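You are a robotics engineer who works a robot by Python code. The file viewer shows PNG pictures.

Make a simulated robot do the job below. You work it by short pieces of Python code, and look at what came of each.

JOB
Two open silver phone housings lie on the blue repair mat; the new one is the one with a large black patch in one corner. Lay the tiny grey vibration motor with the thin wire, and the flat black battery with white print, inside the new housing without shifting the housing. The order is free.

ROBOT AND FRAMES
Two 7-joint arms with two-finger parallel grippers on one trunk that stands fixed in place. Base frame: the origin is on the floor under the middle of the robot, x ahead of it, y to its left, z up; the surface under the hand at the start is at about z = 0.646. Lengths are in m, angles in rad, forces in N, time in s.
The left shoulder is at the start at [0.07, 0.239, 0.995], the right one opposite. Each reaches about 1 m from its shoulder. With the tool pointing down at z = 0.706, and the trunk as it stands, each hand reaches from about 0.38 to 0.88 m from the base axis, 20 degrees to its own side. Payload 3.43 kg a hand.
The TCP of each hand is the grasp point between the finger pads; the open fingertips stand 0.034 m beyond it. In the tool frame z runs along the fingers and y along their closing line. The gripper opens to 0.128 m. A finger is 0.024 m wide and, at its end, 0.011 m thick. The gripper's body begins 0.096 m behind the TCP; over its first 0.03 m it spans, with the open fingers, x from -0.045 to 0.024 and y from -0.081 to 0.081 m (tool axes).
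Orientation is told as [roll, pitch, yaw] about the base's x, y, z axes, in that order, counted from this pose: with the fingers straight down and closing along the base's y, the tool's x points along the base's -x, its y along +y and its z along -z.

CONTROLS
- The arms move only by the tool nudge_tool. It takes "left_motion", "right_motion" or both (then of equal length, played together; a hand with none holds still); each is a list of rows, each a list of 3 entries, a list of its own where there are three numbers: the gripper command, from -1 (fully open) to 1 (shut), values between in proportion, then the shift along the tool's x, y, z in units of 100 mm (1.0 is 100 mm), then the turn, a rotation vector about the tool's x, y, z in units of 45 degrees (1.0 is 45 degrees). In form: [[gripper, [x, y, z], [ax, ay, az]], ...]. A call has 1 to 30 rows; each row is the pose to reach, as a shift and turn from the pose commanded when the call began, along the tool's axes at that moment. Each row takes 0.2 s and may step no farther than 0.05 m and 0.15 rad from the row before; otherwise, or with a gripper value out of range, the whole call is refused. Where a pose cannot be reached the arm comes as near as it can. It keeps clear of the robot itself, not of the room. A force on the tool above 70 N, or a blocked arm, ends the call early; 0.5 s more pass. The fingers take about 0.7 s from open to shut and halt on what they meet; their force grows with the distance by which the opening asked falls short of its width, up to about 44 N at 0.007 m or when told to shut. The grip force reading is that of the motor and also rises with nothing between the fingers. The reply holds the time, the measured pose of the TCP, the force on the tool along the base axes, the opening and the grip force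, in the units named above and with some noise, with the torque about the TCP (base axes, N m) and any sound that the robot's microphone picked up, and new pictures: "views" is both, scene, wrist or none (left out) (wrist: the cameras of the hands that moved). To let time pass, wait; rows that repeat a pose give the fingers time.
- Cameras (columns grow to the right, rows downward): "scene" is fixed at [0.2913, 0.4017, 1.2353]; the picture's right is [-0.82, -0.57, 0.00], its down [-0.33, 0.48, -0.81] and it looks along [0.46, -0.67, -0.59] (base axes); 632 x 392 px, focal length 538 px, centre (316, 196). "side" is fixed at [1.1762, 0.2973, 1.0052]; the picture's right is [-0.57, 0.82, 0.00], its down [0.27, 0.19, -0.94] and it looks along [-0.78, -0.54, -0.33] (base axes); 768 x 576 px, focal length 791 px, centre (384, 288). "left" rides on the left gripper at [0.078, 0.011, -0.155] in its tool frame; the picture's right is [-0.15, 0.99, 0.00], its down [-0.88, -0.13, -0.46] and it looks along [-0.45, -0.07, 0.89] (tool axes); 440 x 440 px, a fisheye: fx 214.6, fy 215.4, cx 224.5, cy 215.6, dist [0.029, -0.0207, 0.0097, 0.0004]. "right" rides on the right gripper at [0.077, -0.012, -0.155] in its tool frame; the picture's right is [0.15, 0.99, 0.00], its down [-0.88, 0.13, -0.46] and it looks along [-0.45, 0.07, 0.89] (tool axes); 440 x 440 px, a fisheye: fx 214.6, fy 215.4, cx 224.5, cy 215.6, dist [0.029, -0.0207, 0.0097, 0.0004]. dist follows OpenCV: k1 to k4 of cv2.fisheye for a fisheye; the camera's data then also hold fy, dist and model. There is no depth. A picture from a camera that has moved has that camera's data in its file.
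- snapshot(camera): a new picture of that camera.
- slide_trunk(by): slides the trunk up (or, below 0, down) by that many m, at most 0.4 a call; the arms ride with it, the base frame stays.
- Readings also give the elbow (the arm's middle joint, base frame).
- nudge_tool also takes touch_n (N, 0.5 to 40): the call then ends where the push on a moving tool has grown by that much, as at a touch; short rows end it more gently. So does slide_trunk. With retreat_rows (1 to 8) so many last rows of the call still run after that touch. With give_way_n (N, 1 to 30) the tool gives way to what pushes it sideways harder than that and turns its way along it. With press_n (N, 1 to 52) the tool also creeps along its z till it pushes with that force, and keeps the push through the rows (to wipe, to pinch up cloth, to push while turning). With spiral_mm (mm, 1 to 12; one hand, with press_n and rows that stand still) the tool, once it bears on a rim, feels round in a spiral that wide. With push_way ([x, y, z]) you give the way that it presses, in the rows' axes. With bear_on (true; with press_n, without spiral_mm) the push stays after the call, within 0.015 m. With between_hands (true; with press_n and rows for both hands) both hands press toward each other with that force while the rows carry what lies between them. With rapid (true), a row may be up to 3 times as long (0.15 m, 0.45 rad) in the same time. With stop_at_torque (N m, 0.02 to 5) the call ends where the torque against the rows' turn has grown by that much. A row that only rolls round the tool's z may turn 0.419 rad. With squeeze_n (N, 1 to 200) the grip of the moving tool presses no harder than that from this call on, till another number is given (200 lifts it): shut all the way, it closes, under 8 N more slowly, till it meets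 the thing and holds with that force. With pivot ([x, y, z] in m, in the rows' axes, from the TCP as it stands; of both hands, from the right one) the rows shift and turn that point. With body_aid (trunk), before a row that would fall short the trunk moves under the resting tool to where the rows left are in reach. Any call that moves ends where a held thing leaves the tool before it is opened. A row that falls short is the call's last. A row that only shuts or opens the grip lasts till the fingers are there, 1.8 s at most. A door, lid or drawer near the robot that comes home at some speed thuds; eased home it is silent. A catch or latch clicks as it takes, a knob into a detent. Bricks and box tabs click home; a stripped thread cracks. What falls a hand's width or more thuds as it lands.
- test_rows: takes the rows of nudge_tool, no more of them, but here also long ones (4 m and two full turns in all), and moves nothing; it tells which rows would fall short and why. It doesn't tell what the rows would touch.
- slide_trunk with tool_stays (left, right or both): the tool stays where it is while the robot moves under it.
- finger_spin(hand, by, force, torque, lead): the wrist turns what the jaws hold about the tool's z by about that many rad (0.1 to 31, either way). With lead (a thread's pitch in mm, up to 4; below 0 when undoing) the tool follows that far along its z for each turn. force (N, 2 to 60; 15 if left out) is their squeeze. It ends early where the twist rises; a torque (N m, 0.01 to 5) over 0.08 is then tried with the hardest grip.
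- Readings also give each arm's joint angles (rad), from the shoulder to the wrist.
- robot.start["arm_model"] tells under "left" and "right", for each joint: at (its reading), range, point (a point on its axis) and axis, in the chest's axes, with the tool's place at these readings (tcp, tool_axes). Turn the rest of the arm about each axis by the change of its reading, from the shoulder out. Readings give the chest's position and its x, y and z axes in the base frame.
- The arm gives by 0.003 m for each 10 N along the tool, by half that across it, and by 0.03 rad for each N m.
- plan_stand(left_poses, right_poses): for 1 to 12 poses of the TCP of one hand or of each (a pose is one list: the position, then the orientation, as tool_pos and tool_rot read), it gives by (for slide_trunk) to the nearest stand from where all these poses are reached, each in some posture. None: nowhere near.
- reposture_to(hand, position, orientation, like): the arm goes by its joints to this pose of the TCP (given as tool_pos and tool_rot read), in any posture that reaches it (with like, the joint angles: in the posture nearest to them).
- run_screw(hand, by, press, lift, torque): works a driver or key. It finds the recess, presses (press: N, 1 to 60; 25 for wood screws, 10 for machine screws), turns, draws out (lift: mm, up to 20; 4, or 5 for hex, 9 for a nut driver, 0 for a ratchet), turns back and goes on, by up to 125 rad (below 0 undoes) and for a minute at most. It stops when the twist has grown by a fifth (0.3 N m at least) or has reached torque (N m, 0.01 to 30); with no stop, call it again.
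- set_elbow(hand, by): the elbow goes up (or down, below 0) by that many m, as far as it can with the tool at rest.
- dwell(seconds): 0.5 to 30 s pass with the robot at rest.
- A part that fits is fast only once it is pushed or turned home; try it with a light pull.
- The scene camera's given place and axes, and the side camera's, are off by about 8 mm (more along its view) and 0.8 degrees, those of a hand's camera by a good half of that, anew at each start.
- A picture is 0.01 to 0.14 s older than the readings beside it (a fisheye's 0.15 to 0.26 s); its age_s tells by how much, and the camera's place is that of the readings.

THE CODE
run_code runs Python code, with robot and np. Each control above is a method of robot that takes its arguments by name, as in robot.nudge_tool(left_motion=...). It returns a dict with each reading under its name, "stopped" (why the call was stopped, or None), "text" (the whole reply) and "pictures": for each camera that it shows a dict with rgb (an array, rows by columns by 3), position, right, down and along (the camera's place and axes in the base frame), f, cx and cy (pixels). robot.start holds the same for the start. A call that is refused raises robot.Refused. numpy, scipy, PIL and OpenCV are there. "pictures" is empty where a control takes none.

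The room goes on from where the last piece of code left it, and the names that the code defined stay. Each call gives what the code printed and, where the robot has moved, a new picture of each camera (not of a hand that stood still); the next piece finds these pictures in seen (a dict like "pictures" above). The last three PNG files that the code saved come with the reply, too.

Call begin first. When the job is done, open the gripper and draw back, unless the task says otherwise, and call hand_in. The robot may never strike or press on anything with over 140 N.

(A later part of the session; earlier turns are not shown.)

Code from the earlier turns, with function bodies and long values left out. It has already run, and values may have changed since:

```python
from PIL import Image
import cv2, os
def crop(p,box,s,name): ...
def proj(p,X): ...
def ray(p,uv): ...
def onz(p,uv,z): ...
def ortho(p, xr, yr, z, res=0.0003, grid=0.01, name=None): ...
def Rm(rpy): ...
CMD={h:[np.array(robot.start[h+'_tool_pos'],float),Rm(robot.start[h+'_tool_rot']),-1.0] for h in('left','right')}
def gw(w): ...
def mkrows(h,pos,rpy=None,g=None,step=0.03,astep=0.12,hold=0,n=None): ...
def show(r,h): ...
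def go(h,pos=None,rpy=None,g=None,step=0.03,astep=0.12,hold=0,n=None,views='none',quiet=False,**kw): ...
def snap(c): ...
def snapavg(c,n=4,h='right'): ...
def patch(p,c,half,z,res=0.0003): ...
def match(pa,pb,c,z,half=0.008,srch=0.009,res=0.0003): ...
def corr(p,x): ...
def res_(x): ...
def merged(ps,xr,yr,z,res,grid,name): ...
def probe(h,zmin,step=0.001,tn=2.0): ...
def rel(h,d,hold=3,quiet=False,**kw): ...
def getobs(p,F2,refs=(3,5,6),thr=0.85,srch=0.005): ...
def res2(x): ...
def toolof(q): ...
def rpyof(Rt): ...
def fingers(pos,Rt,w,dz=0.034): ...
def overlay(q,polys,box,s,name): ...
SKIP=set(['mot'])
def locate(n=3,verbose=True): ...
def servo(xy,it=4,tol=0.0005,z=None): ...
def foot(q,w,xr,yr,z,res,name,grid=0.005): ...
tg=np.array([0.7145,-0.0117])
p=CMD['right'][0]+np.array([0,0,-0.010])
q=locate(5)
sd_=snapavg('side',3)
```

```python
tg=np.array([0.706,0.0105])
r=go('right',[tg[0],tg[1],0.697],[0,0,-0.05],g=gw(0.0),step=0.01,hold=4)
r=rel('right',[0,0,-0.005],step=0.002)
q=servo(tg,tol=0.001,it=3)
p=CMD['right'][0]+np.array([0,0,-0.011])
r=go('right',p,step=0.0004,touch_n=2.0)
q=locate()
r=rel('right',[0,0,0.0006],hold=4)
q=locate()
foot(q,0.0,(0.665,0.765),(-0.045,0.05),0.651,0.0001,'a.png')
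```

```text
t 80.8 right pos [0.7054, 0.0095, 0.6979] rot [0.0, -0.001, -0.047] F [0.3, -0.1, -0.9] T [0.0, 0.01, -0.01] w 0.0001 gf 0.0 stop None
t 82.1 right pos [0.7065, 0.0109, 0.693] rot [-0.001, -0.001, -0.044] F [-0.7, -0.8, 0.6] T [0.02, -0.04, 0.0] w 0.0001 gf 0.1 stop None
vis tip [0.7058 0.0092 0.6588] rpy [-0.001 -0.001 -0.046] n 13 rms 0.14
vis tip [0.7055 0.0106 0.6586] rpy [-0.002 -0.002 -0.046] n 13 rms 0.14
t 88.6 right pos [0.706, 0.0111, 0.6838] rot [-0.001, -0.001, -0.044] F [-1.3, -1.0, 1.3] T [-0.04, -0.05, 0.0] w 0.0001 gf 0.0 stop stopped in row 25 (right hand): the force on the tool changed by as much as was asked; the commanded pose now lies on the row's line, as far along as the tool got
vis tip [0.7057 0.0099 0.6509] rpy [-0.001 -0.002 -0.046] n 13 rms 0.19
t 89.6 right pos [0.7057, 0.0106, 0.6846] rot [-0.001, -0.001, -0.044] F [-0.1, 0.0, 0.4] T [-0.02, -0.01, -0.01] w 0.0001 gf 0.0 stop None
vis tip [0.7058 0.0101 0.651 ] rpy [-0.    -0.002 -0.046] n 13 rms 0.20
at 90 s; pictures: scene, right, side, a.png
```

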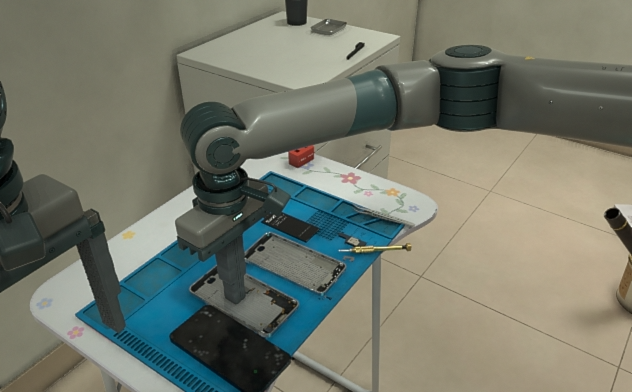

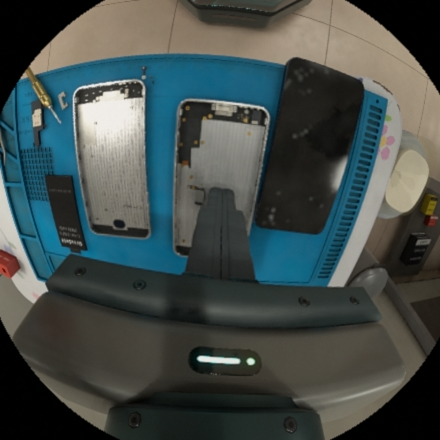

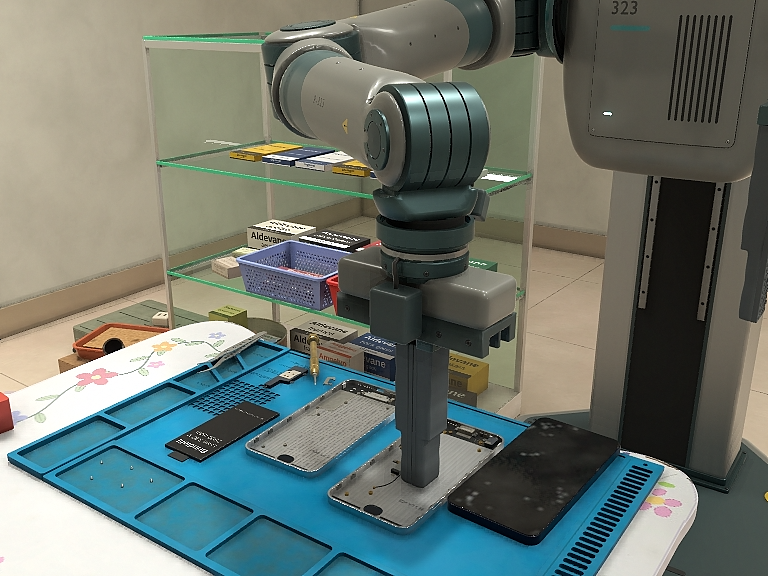

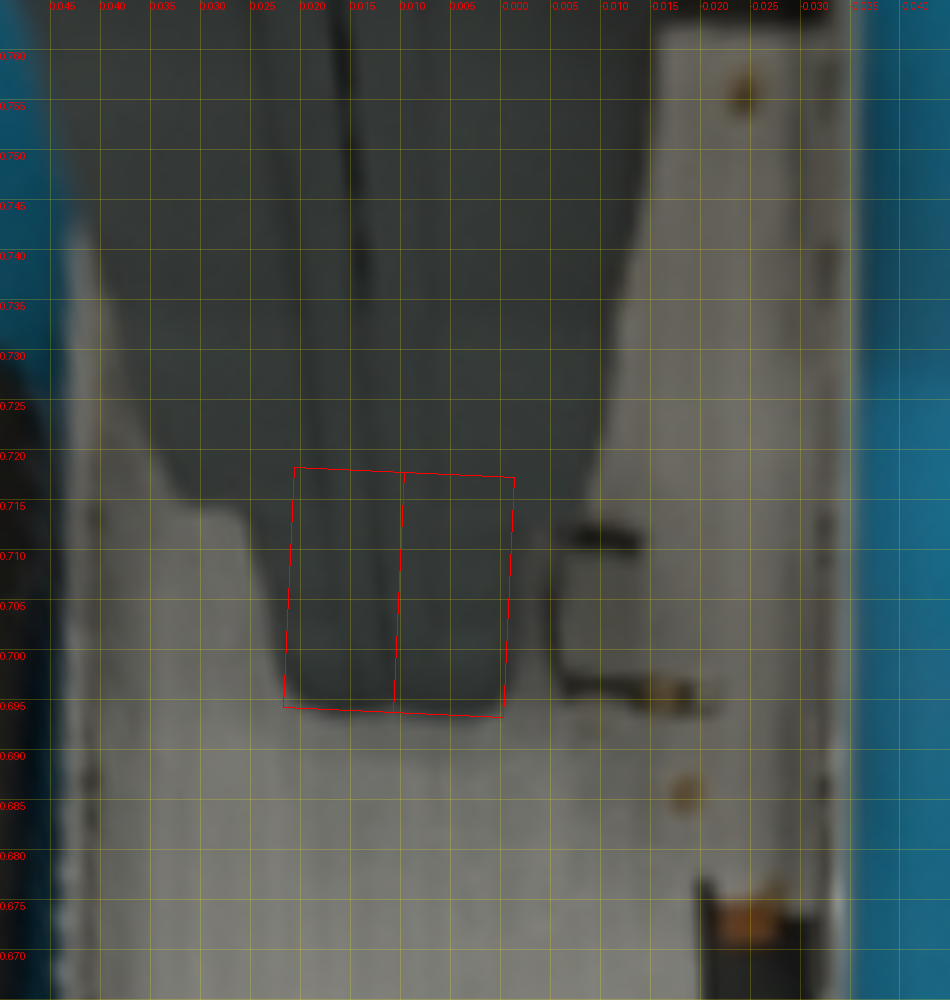

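```python
r=rel('right',[0,0,0.0004],hold=3)
r=rel('right',[0,-0.004,0],step=0.0005,hold=2,touch_n=2.0)
q=locate()
if not r['stopped']:
    r=rel('right',[0,-0.004,0],step=0.0005,hold=2,touch_n=2.0)
    q=locate()
foot(q,0.0,(0.665,0.765),(-0.045,0.05),0.651,0.0001,'a.png')
```

```text
t 90.5 right pos [0.7057, 0.0107, 0.6849] rot [-0.001, -0.001, -0.044] F [0.6, 0.3, 0.5] T [0.07, 0.01, -0.01] w 0.0001 gf 0.2 stop None
t 93.1 right pos [0.7059, 0.0067, 0.6867] rot [-0.001, -0.001, -0.044] F [-0.4, -0.4, -0.2] T [0.02, 0.03, 0.01] w 0.0001 gf 0.0 stop None
vis tip [0.7059 0.0069 0.6518] rpy [-0.002 -0.002 -0.046] n 13 rms 0.18
t 95.5 right pos [0.7056, 0.0039, 0.6847] rot [-0.001, -0.001, -0.044] F [-0.6, -0.1, -0.5] T [0.04, 0.0, -0.03] w 0.0001 gf 0.1 stop None
vis tip [0.7061 0.0029 0.6514] rpy [-0.001 -0.002 -0.045] n 14 rms 0.18
at 96 s; pictures: scene, right, side, a.png
```

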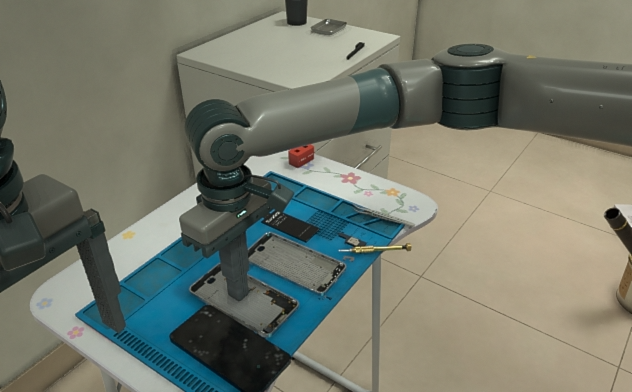

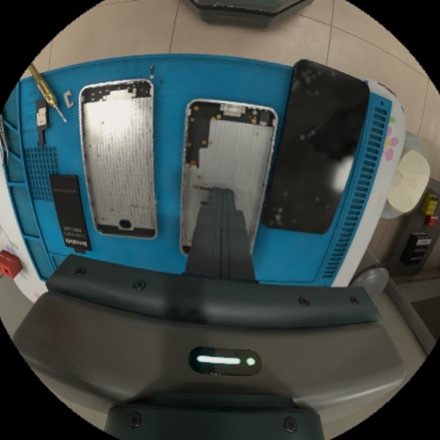

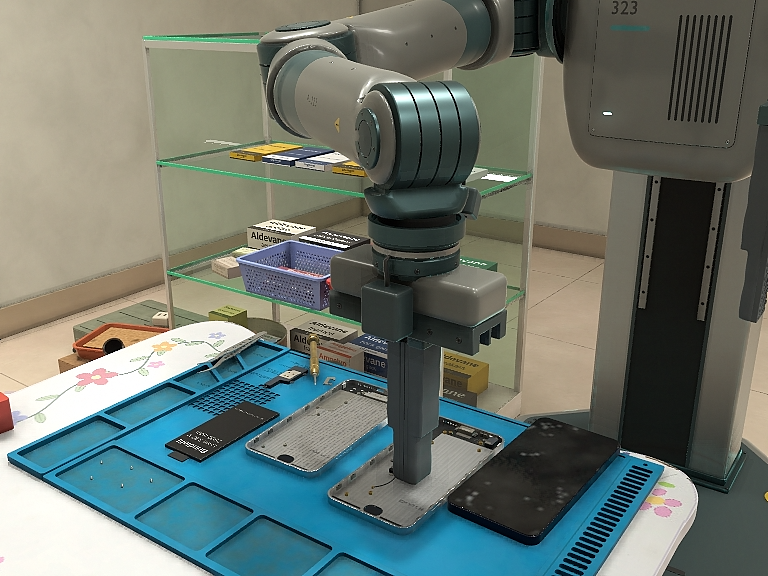

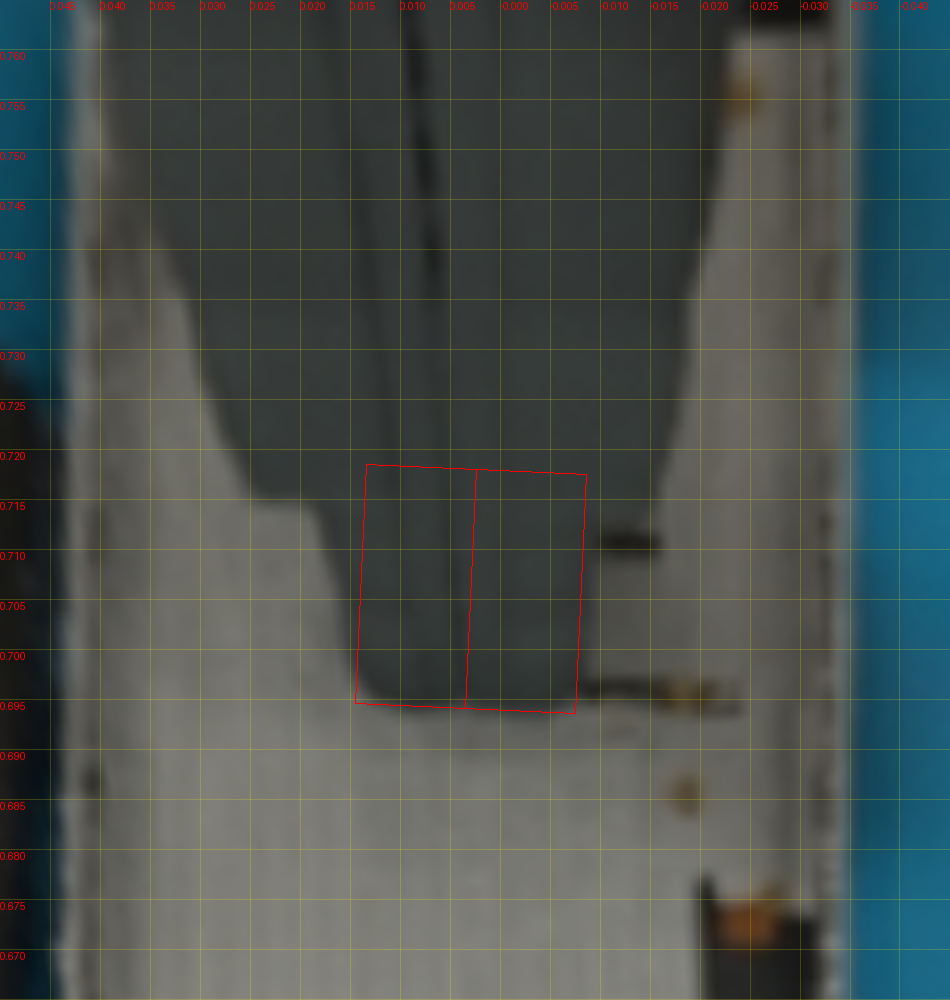

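```python
r=rel('right',[0,-0.004,0],step=0.0005,hold=2,touch_n=2.0)
q=locate()
r=rel('right',[0,0.003,0.0005],step=0.001,hold=1)
r=rel('right',[0,0,0.02],step=0.003,hold=1)
r=go('right',[0.77,-0.01,0.715],[0,0,0],g=-1.0,step=0.012,hold=3)
q=locate(5); qM=q
ortho(q,(0.61,0.785),(-0.045,0.05),0.6505,0.00017,0.005,'a.png')
r=go('right',[0.77,-0.16,0.715],[0,0,0],step=0.02,hold=3)
q=locate(5); qB=q
ortho(q,(0.66,0.83),(-0.225,-0.12),0.652,0.00017,0.005,'b.png')
sd_=snapavg('side',4)
Image.fromarray(sd_['rgb']).crop((320,405,520,540)).resize((1400,945),Image.LANCZOS).save('c.png')
```

```text
t 97.9 right pos [0.7065, 0.0, 0.6843] rot [-0.001, -0.001, -0.044] F [1.4, 0.4, -0.5] T [0.05, -0.01, -0.01] w 0.0001 gf 0.0 stop None
vis tip [ 0.7059 -0.0012  0.6517] rpy [-0.    -0.002 -0.046] n 13 rms 0.18
t 99.0 right pos [0.7058, 0.0016, 0.6861] rot [-0.001, -0.001, -0.044] F [-0.4, 0.6, -0.4] T [-0.05, 0.0, -0.04] w 0.0001 gf 0.0 stop None
t 100.8 right pos [0.7062, 0.0011, 0.7057] rot [-0.001, -0.001, -0.044] F [0.4, 0.7, 0.3] T [-0.02, -0.02, -0.03] w 0.0001 gf 0.1 stop None
t 103.2 right pos [0.7699, -0.0095, 0.7146] rot [-0.007, 0.0, -0.001] F [-0.7, -0.4, 0.4] T [0.01, 0.04, 0.02] w 0.1279 gf 0.1 stop None
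vis tip [ 0.7709 -0.0105  0.6815] rpy [-0.005  0.    -0.001] n 13 rms 0.13
t 105.5 right pos [0.7704, -0.1598, 0.7148] rot [0.002, 0.002, 0.0] F [0.0, -0.7, 0.6] T [0.01, -0.04, 0.02] w 0.1279 gf 0.0 stop None
vis tip [ 0.7698 -0.1599  0.6816] rpy [-0.     0.002  0.001] n 14 rms 0.24
at 106 s; pictures: scene, right, side, a.png, b.png, c.png
```

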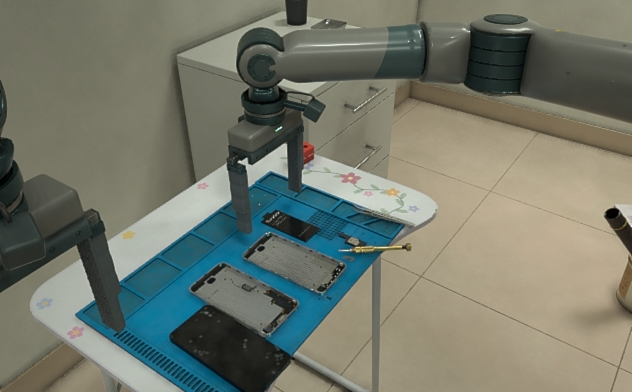

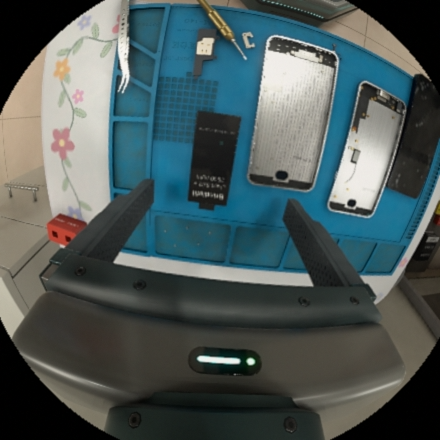

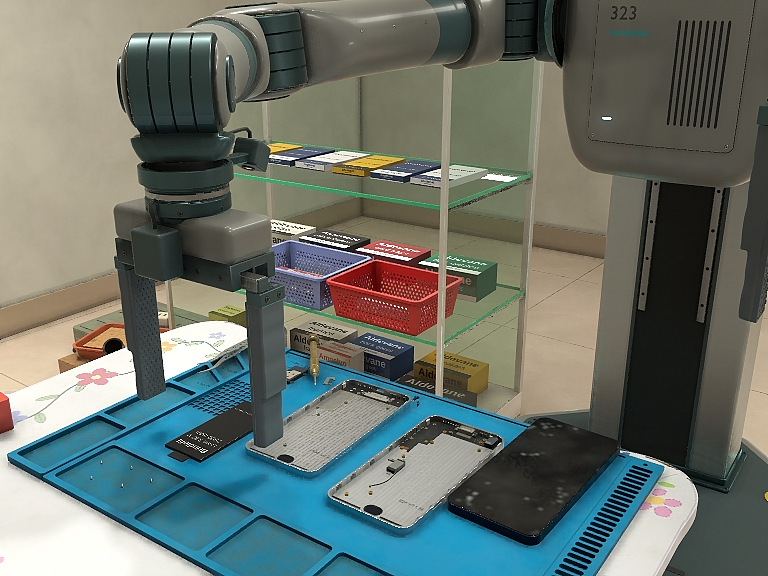

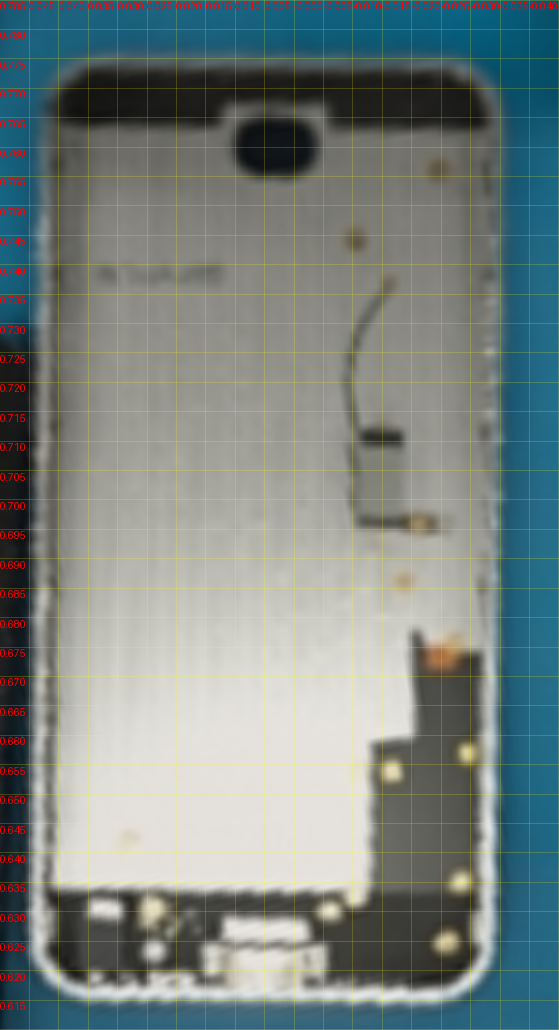

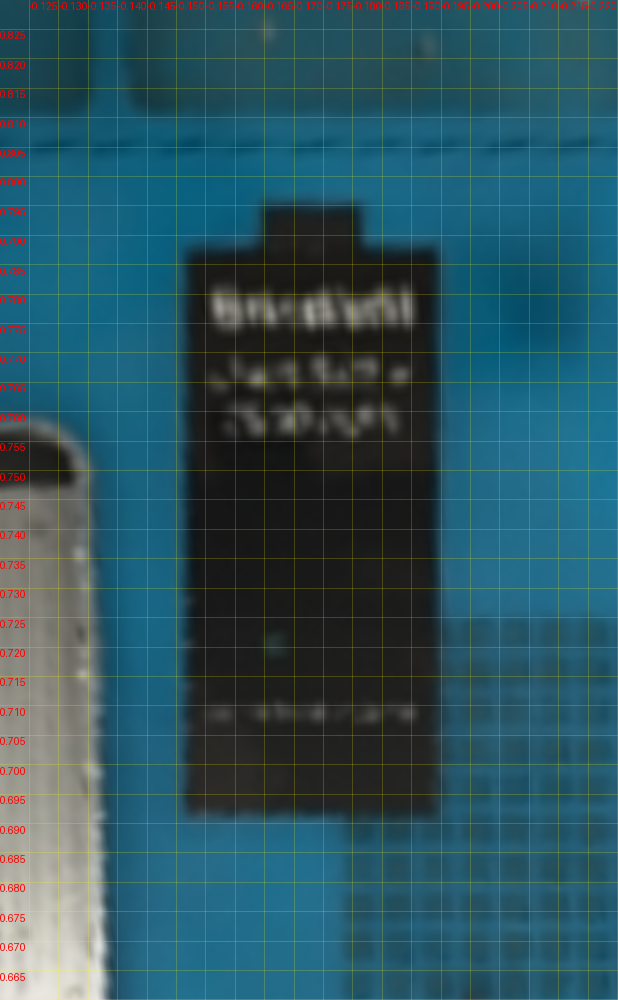

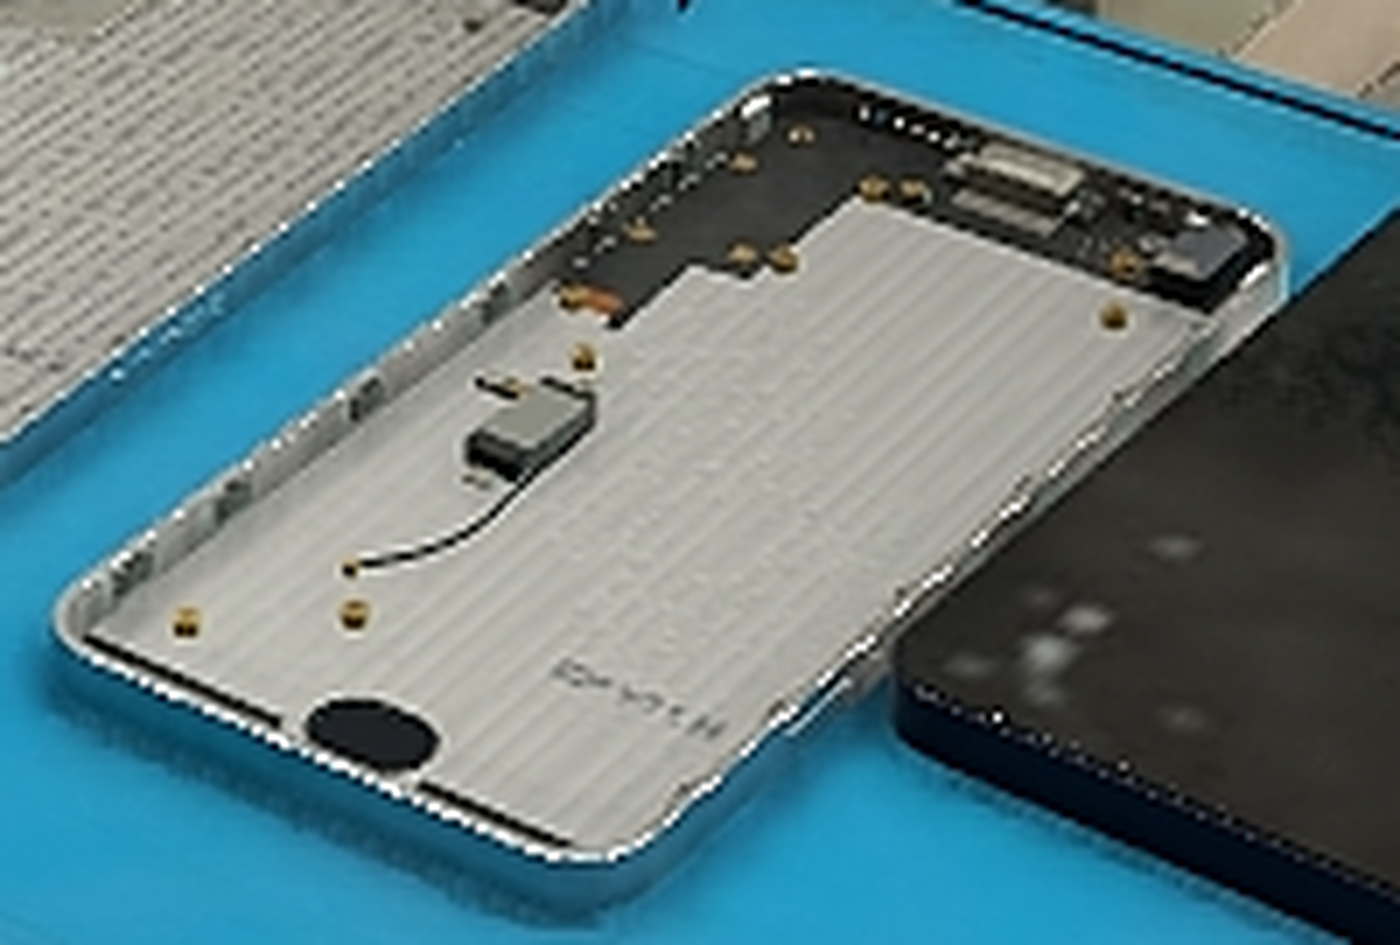

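```python
yb=np.pi/2
for tp in ([0.7397,-0.176,0.72],[0.7397,-0.176,0.683],[0.699,0.012,0.683]):
    rows,_,_=mkrows('right',tp,[0,0,yb]); print(robot.test_rows(right_motion=rows)['text'])
r=go('right',[0.7397,-0.176,0.73],step=0.01)
r=go('right',[0.7397,-0.176,0.73],[0,0,yb],g=gw(0.103),astep=0.1,hold=2)
r=go('right',[0.7397,-0.176,0.695],step=0.006,hold=3)
tg=np.array([0.7397,-0.176])
q=servo(tg)
foot(q,r['right_grip_width'],(0.66,0.83),(-0.225,-0.12),0.652,0.00017,'a.png')
```

```text
every row is in reach
every row is in reach
every row is in reach
t 107.6 right pos [0.7384, -0.1757, 0.7286] rot [0.0, 0.002, -0.002] F [0.8, -0.1, 1.1] T [0.02, 0.0, -0.01] w 0.1279 gf 0.0 stop None
t 111.3 right pos [0.7402, -0.176, 0.7307] rot [0.003, 0.0, 1.571] F [-0.5, -0.1, -0.7] T [0.0, -0.01, 0.0] w 0.1026 gf 0.1 stop None
t 113.1 right pos [0.7386, -0.176, 0.6945] rot [0.002, 0.0, 1.57] F [0.1, -0.5, 0.3] T [0.02, -0.01, -0.01] w 0.1026 gf 0.0 stop None
vis tip [ 0.7391 -0.1759  0.6614] rpy [2.000e-03 1.000e-03 1.571e+00] n 5 rms 0.43
vis tip [ 0.7391 -0.1761  0.6621] rpy [ 0.003 -0.002  1.57 ] n 5 rms 0.40
vis tip [ 0.7394 -0.1766  0.662 ] rpy [ 0.003 -0.002  1.569] n 6 rms 0.43
vis tip [ 0.7401 -0.176   0.6617] rpy [ 0.004 -0.002  1.57 ] n 6 rms 0.44
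at 116 s; pictures: scene, right, side, a.png
```

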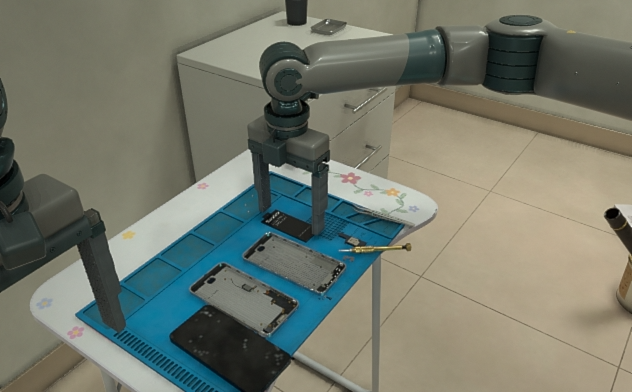

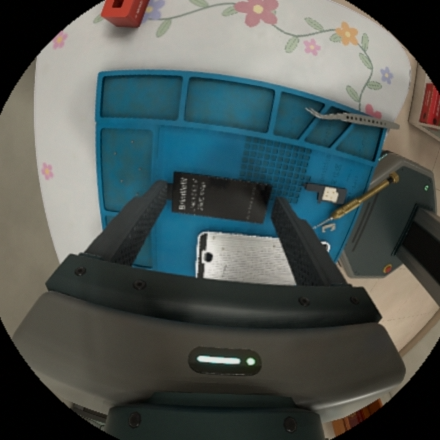

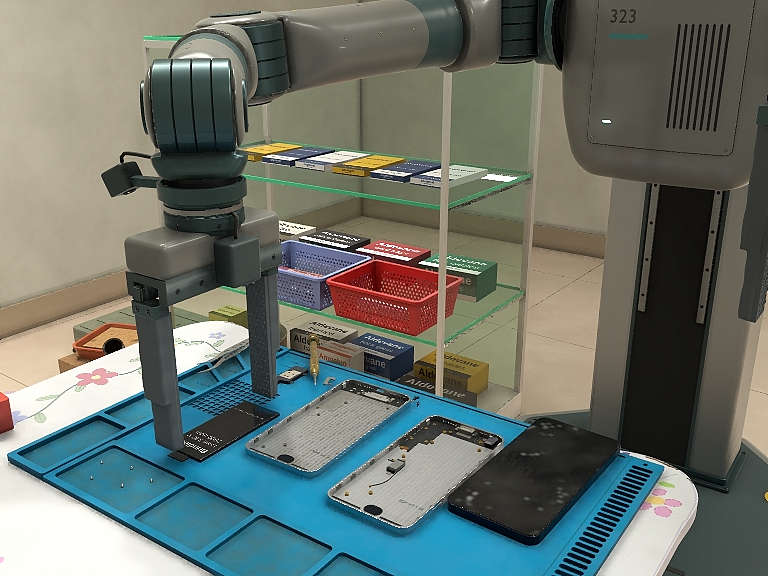

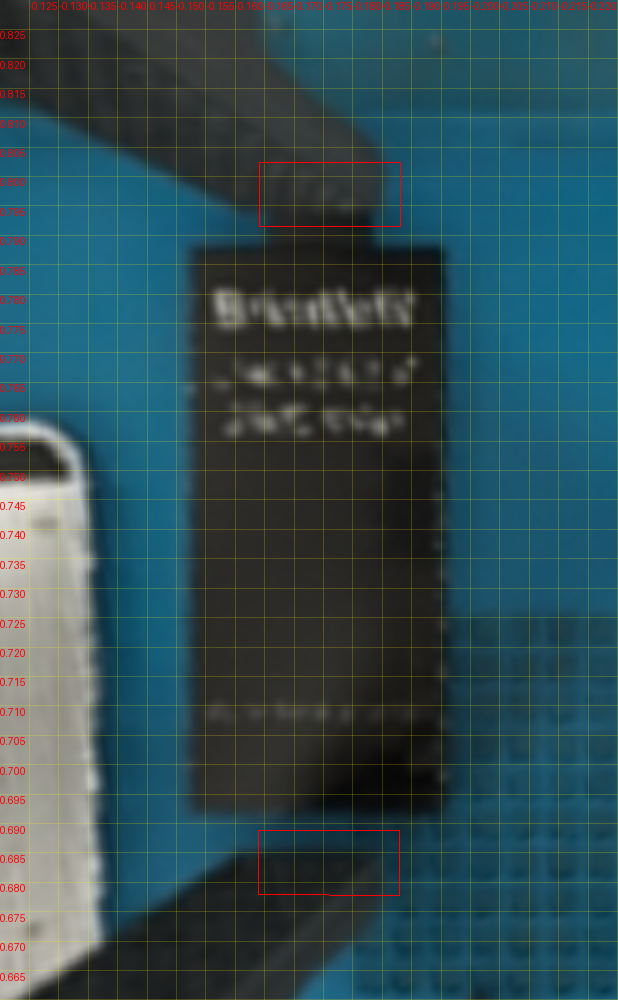

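```python
r=rel('right',[-0.0003,0,-0.005],step=0.002)
p=CMD['right'][0]+np.array([0,0,-0.011])
r=go('right',p,step=0.0004,touch_n=2.0)
q=locate()
foot(q,r['right_grip_width'],(0.66,0.83),(-0.225,-0.12),0.652,0.00017,'a.png')
sd_=snapavg('side',3)
Image.fromarray(sd_['rgb']).crop((145,380,295,480)).resize((1350,900),Image.LANCZOS).save('b.png')
```

```text
t 117.1 right pos [0.7396, -0.1769, 0.6906] rot [0.002, 0.0, 1.57] F [-0.5, -0.2, -1.2] T [-0.01, 0.0, 0.02] w 0.1026 gf 0.1 stop None
t 121.3 right pos [0.741, -0.1758, 0.6849] rot [0.002, -0.002, 1.571] F [0.7, 0.8, 0.9] T [0.0, -0.01, 0.01] w 0.1026 gf 0.0 stop stopped in row 18 (right hand): the force on the tool changed by as much as was asked; the commanded pose now lies on the row's line, as far along as the tool got
vis tip [ 0.7398 -0.1762  0.6509] rpy [ 1.000e-03 -2.000e-03  1.572e+00] n 5 rms 0.58
at 121 s; pictures: scene, right, side, a.png, b.png
```

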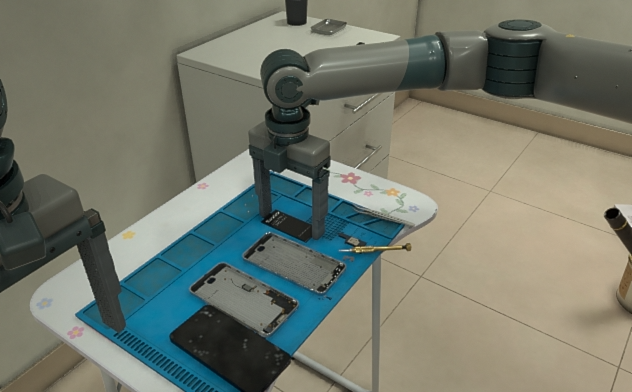

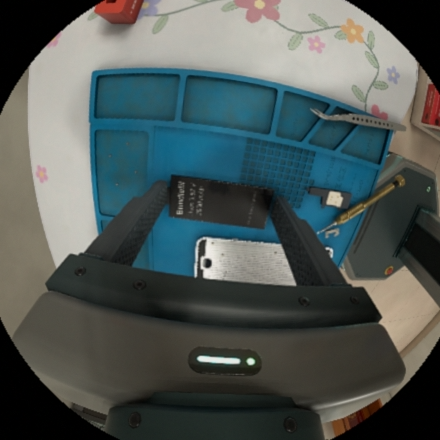

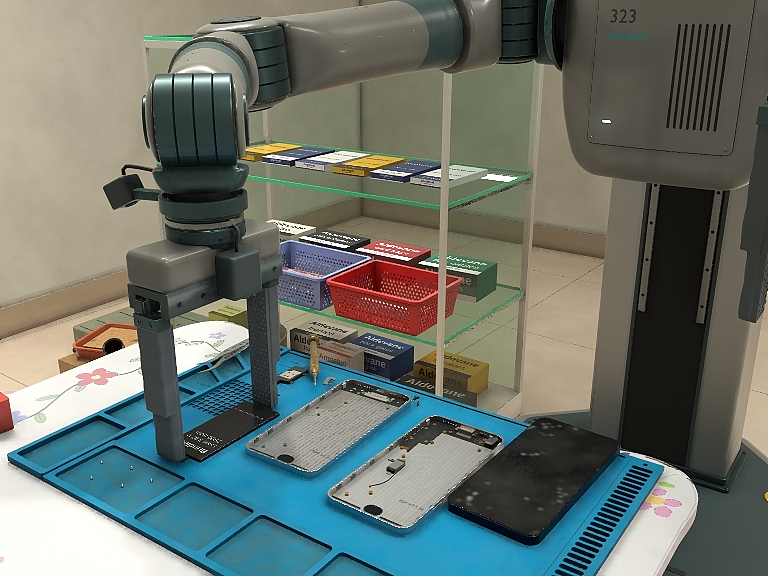

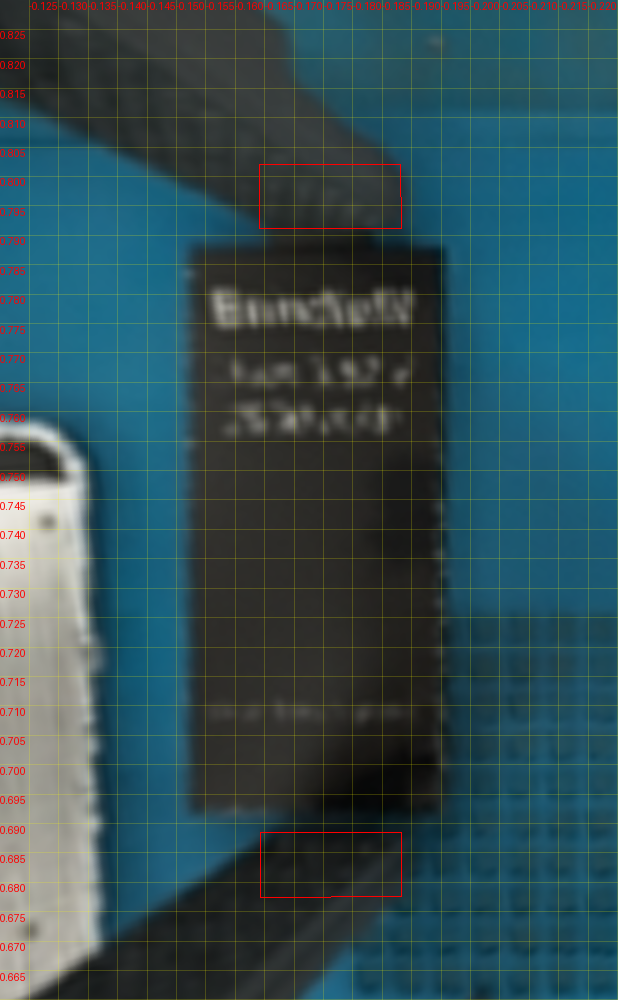

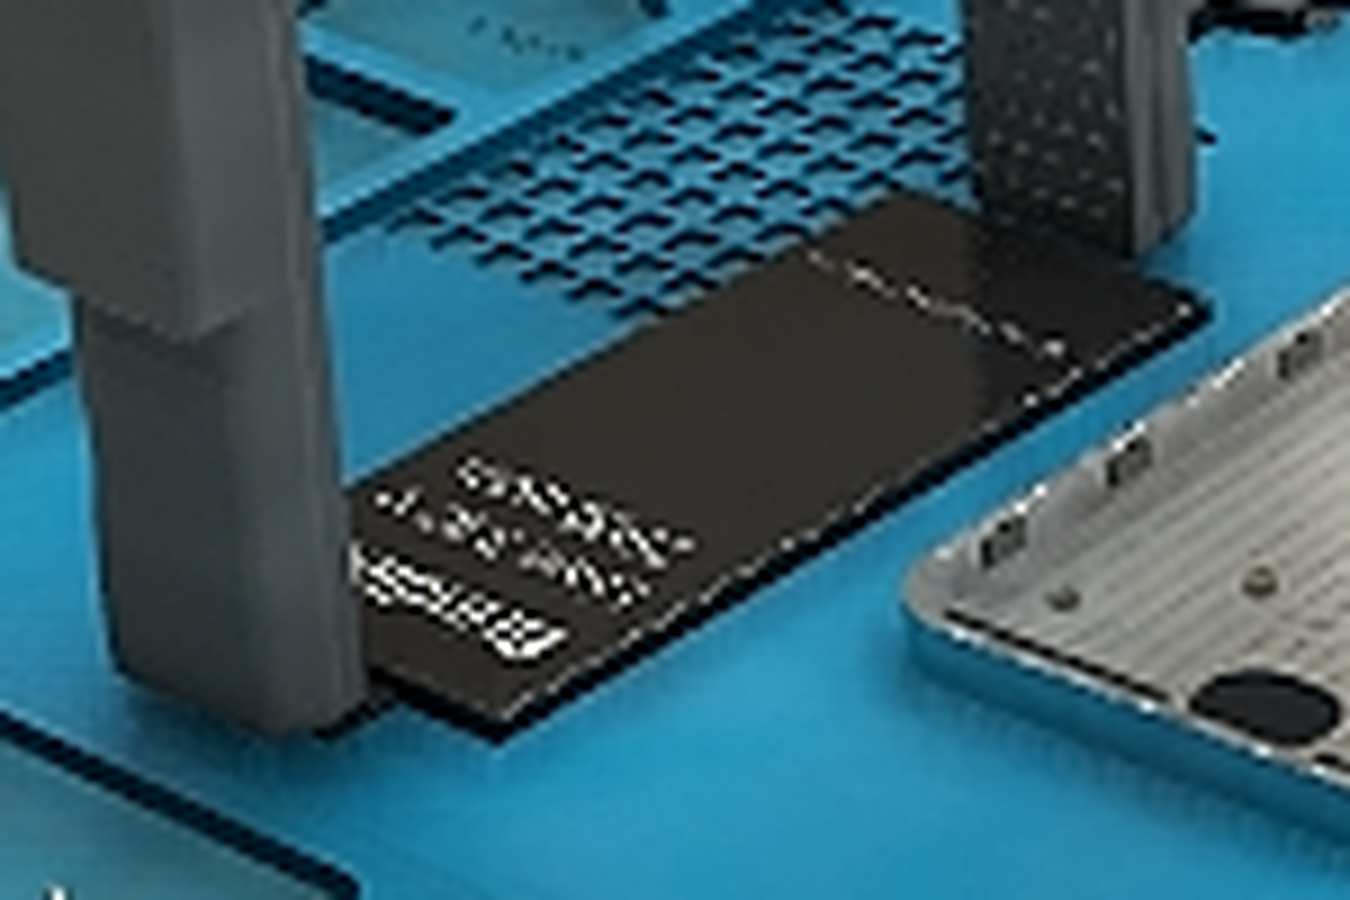

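```python
k=0
for i in range(5):
    r=rel('right',[0,0,-0.0004],hold=5); k+=1
    if r['right_force'][2]>1.5: break
q=locate()
r=rel('right',[0,0,0.0008],hold=5)
q=locate()
```

```text
t 122.5 right pos [0.7411, -0.1759, 0.685] rot [0.002, 0.0, 1.57] F [0.1, -0.2, 0.4] T [-0.01, -0.04, 0.02] w 0.1026 gf 0.1 stop None
t 123.8 right pos [0.7411, -0.1759, 0.685] rot [0.002, 0.0, 1.57] F [-0.1, 0.7, 0.2] T [0.02, 0.0, 0.0] w 0.1026 gf 0.0 stop None
t 125.1 right pos [0.7408, -0.1755, 0.6847] rot [-0.001, 0.0, 1.566] F [0.1, -0.9, 2.3] T [-0.01, -0.13, -0.09] w 0.1027 gf 0.3 stop None
vis tip [ 0.7397 -0.1759  0.6504] rpy [-1.000e-03 -1.000e-03  1.569e+00] n 6 rms 0.57
t 126.4 right pos [0.7397, -0.1747, 0.6848] rot [0.002, 0.0, 1.568] F [-0.1, -0.5, -0.2] T [0.03, 0.01, 0.01] w 0.1026 gf 0.0 stop None
vis tip [ 0.7394 -0.1752  0.6507] rpy [ 0.003 -0.002  1.571] n 6 rms 0.50
at 126 s; pictures: scene, side
```

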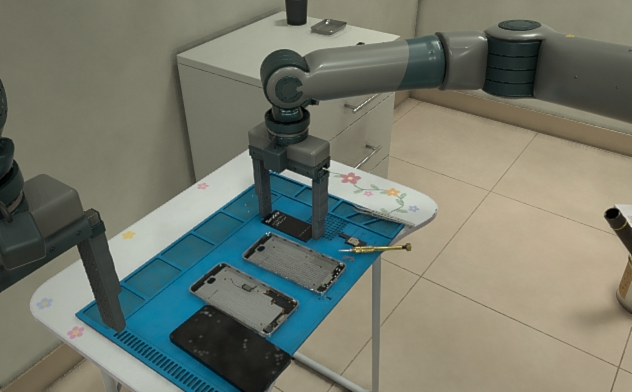

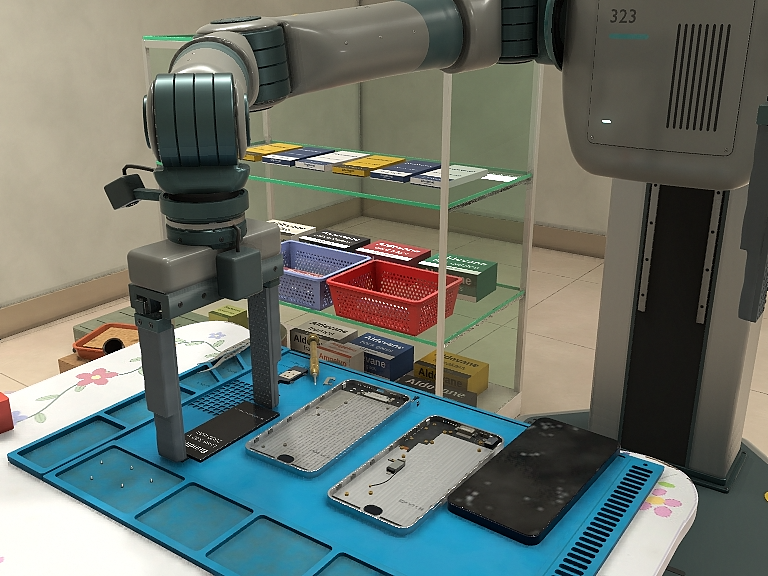

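```python
r=go('right',g=1.0,hold=6,squeeze_n=12)
SKIP|={'tab','b1','b3','b4','text'}
sd0=snapavg('side',2)
r=rel('right',[0,0,0.005],step=0.0007,hold=5)
sd_=snapavg('side',3)
Image.fromarray(sd0['rgb']).crop((145,380,295,480)).resize((1350,900),Image.LANCZOS).save('a.png')
Image.fromarray(sd_['rgb']).crop((145,380,295,480)).resize((1350,900),Image.LANCZOS).save('b.png')
```

```text
t 128.4 right pos [0.74, -0.175, 0.6849] rot [0.004, 0.0, 1.57] F [-0.2, 0.9, 0.3] T [-0.02, -0.04, 0.01] w 0.0974 gf 11.6 stop None
t 131.1 right pos [0.7408, -0.1756, 0.6905] rot [0.004, 0.0, 1.568] F [0.1, 0.2, -1.2] T [0.03, 0.0, 0.02] w 0.0974 gf 11.6 stop None
at 131 s; pictures: scene, right, side, a.png, b.png
```

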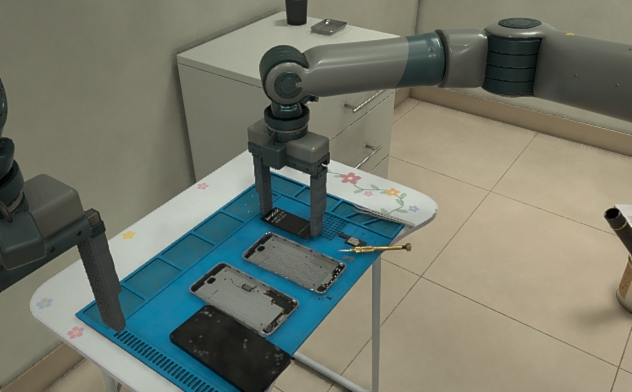

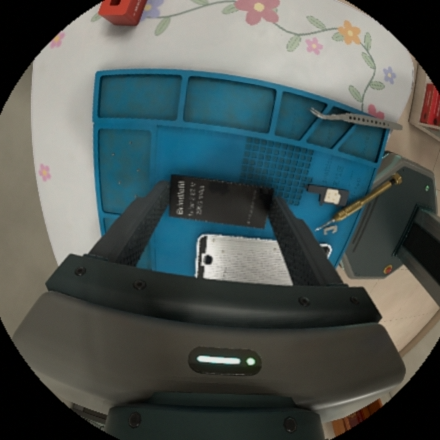

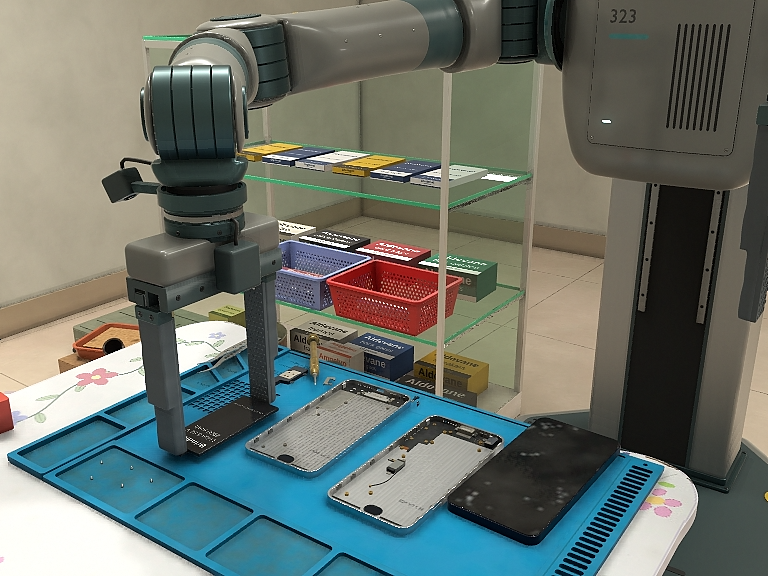

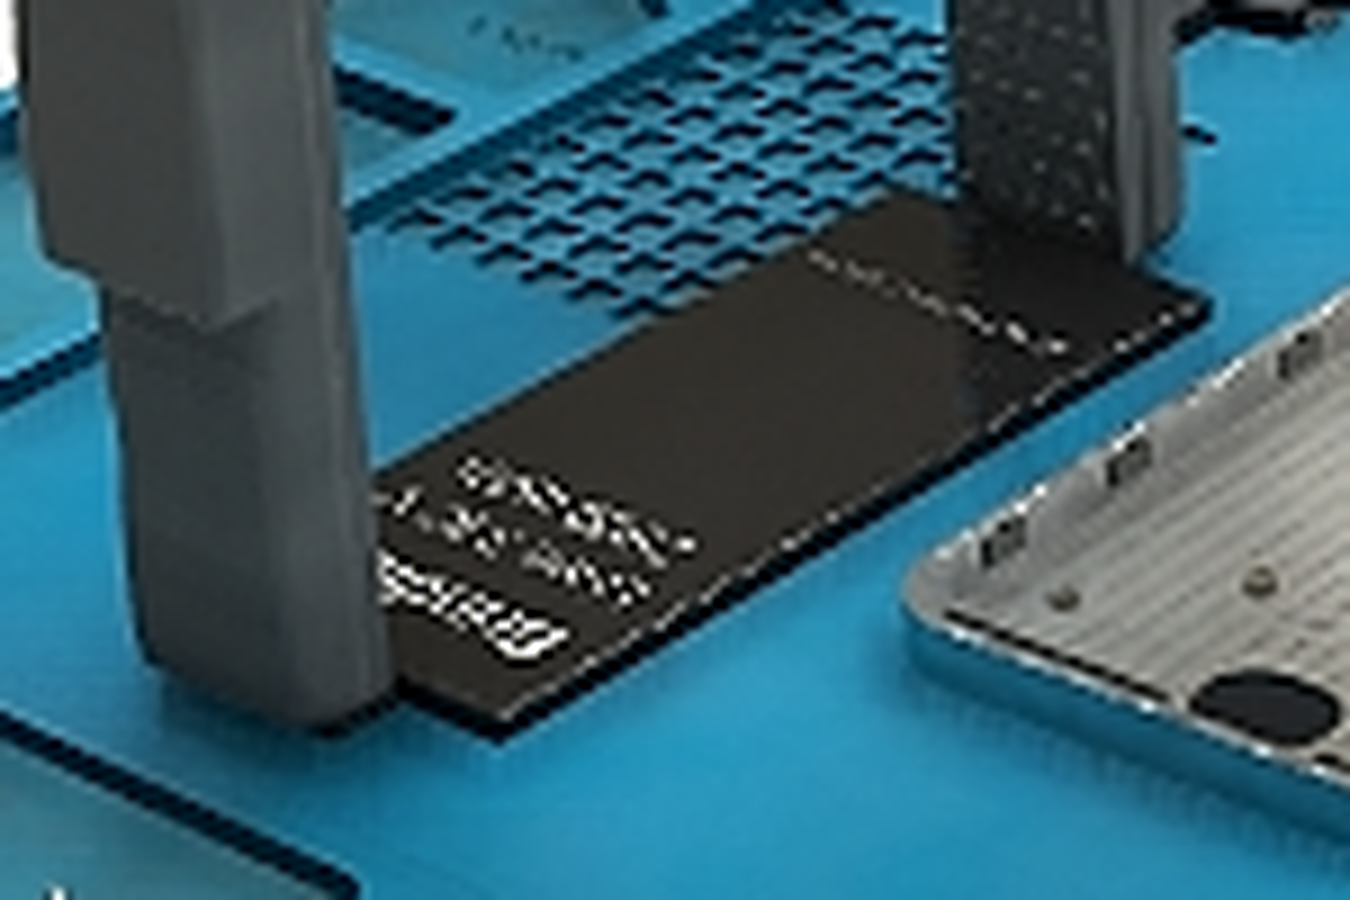

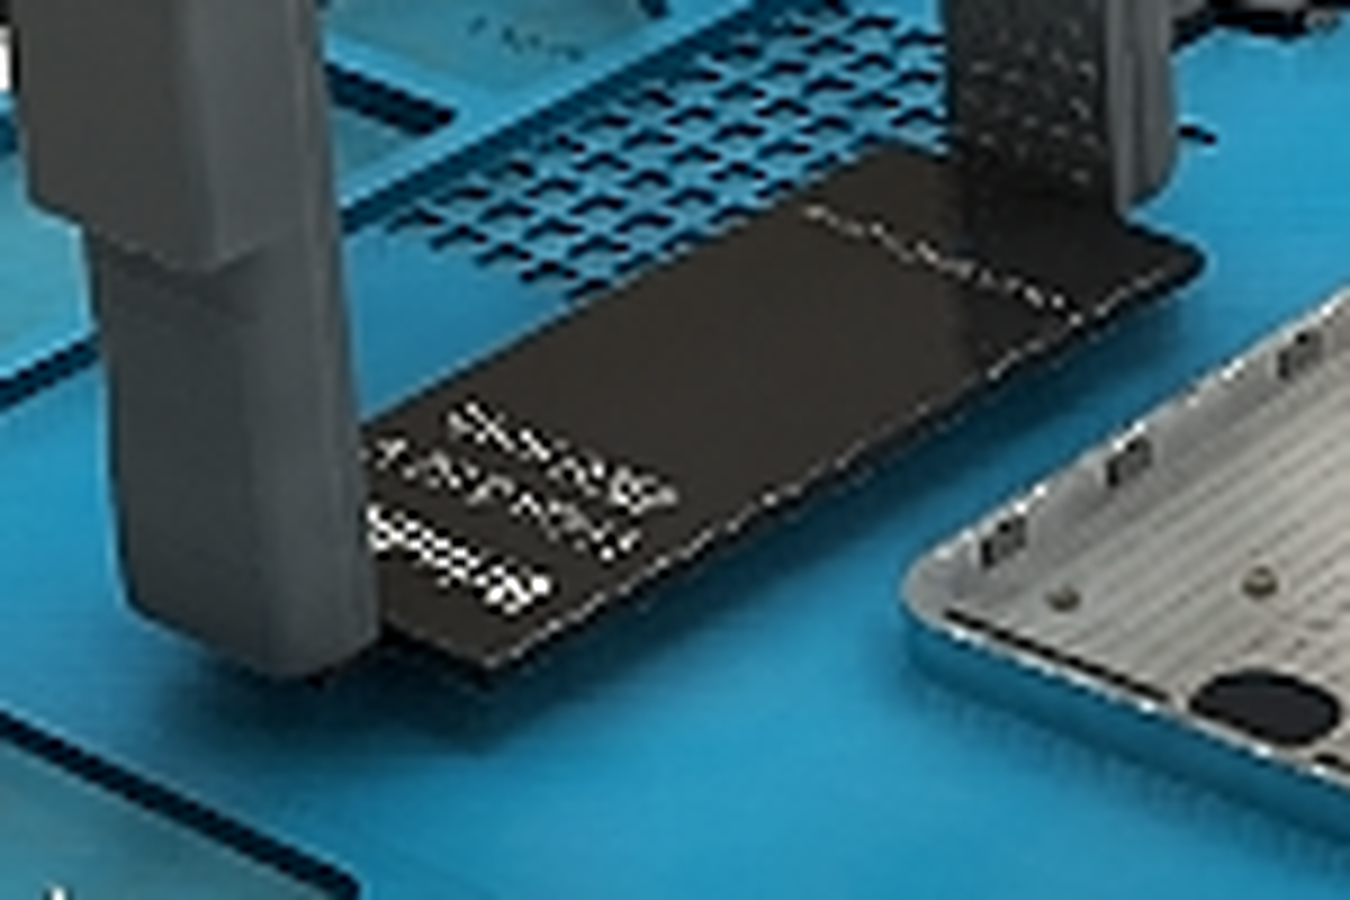

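```python
h0=snapavg('right',3)
r=rel('right',[0,0,0.013],step=0.0015,hold=3)
h1=snapavg('right',3)
def shift(a,b,box=(172,178,212,214)):
    x0,y0,x1,y1=box
    A=cv2.resize(a['rgb'][y0+3:y1-3,x0+3:x1-3].astype(np.float32),None,fx=5,fy=5,interpolation=cv2.INTER_CUBIC)
    B=cv2.resize(b['rgb'][y0:y1,x0:x1].astype(np.float32),None,fx=5,fy=5,interpolation=cv2.INTER_CUBIC)
    m=cv2.matchTemplate(B,A,cv2.TM_CCOEFF_NORMED); _,s,_,l=cv2.minMaxLoc(m); return (np.array(l)-15)/5,s
print(shift(h0,h1))
if abs(r['right_grip_width']-0.0974)<0.0006 and np.abs(shift(h0,h1)[0]).max()<0.5:
    z=CMD['right'][0][2]
    r=go('right',[0.715,-0.08,z+0.002],step=0.006,hold=0)
    r=go('right',[0.699,0.0125,z+0.002],step=0.006,hold=3)
    q=locate(4); print(shift(h0,q))
    foot(q,r['right_grip_width'],(0.61,0.785),(-0.045,0.05),0.6505,0.00017,'a.png')
```

```text
t 133.6 right pos [0.7411, -0.1771, 0.7021] rot [0.004, 0.0, 1.568] F [0.1, -0.9, -0.2] T [-0.02, 0.0, 0.04] w 0.0974 gf 12.1 stop None
(array([0., 0.]), 0.9989262223243713)
t 137.5 right pos [0.7155, -0.081, 0.7047] rot [0.004, 0.002, 1.568] F [0.0, -0.1, 0.1] T [-0.04, 0.0, 0.01] w 0.0974 gf 11.5 stop None
t 141.3 right pos [0.6983, 0.0113, 0.7052] rot [0.004, 0.0, 1.568] F [0.2, 0.1, -1.5] T [-0.01, 0.01, -0.02] w 0.0974 gf 11.6 stop None
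vis tip [0.6977 0.012  0.6716] rpy [0.004 0.    1.569] n 8 rms 0.16
(array([0., 0.]), 0.9826422929763794)
at 141 s; pictures: scene, right, side, a.png
```

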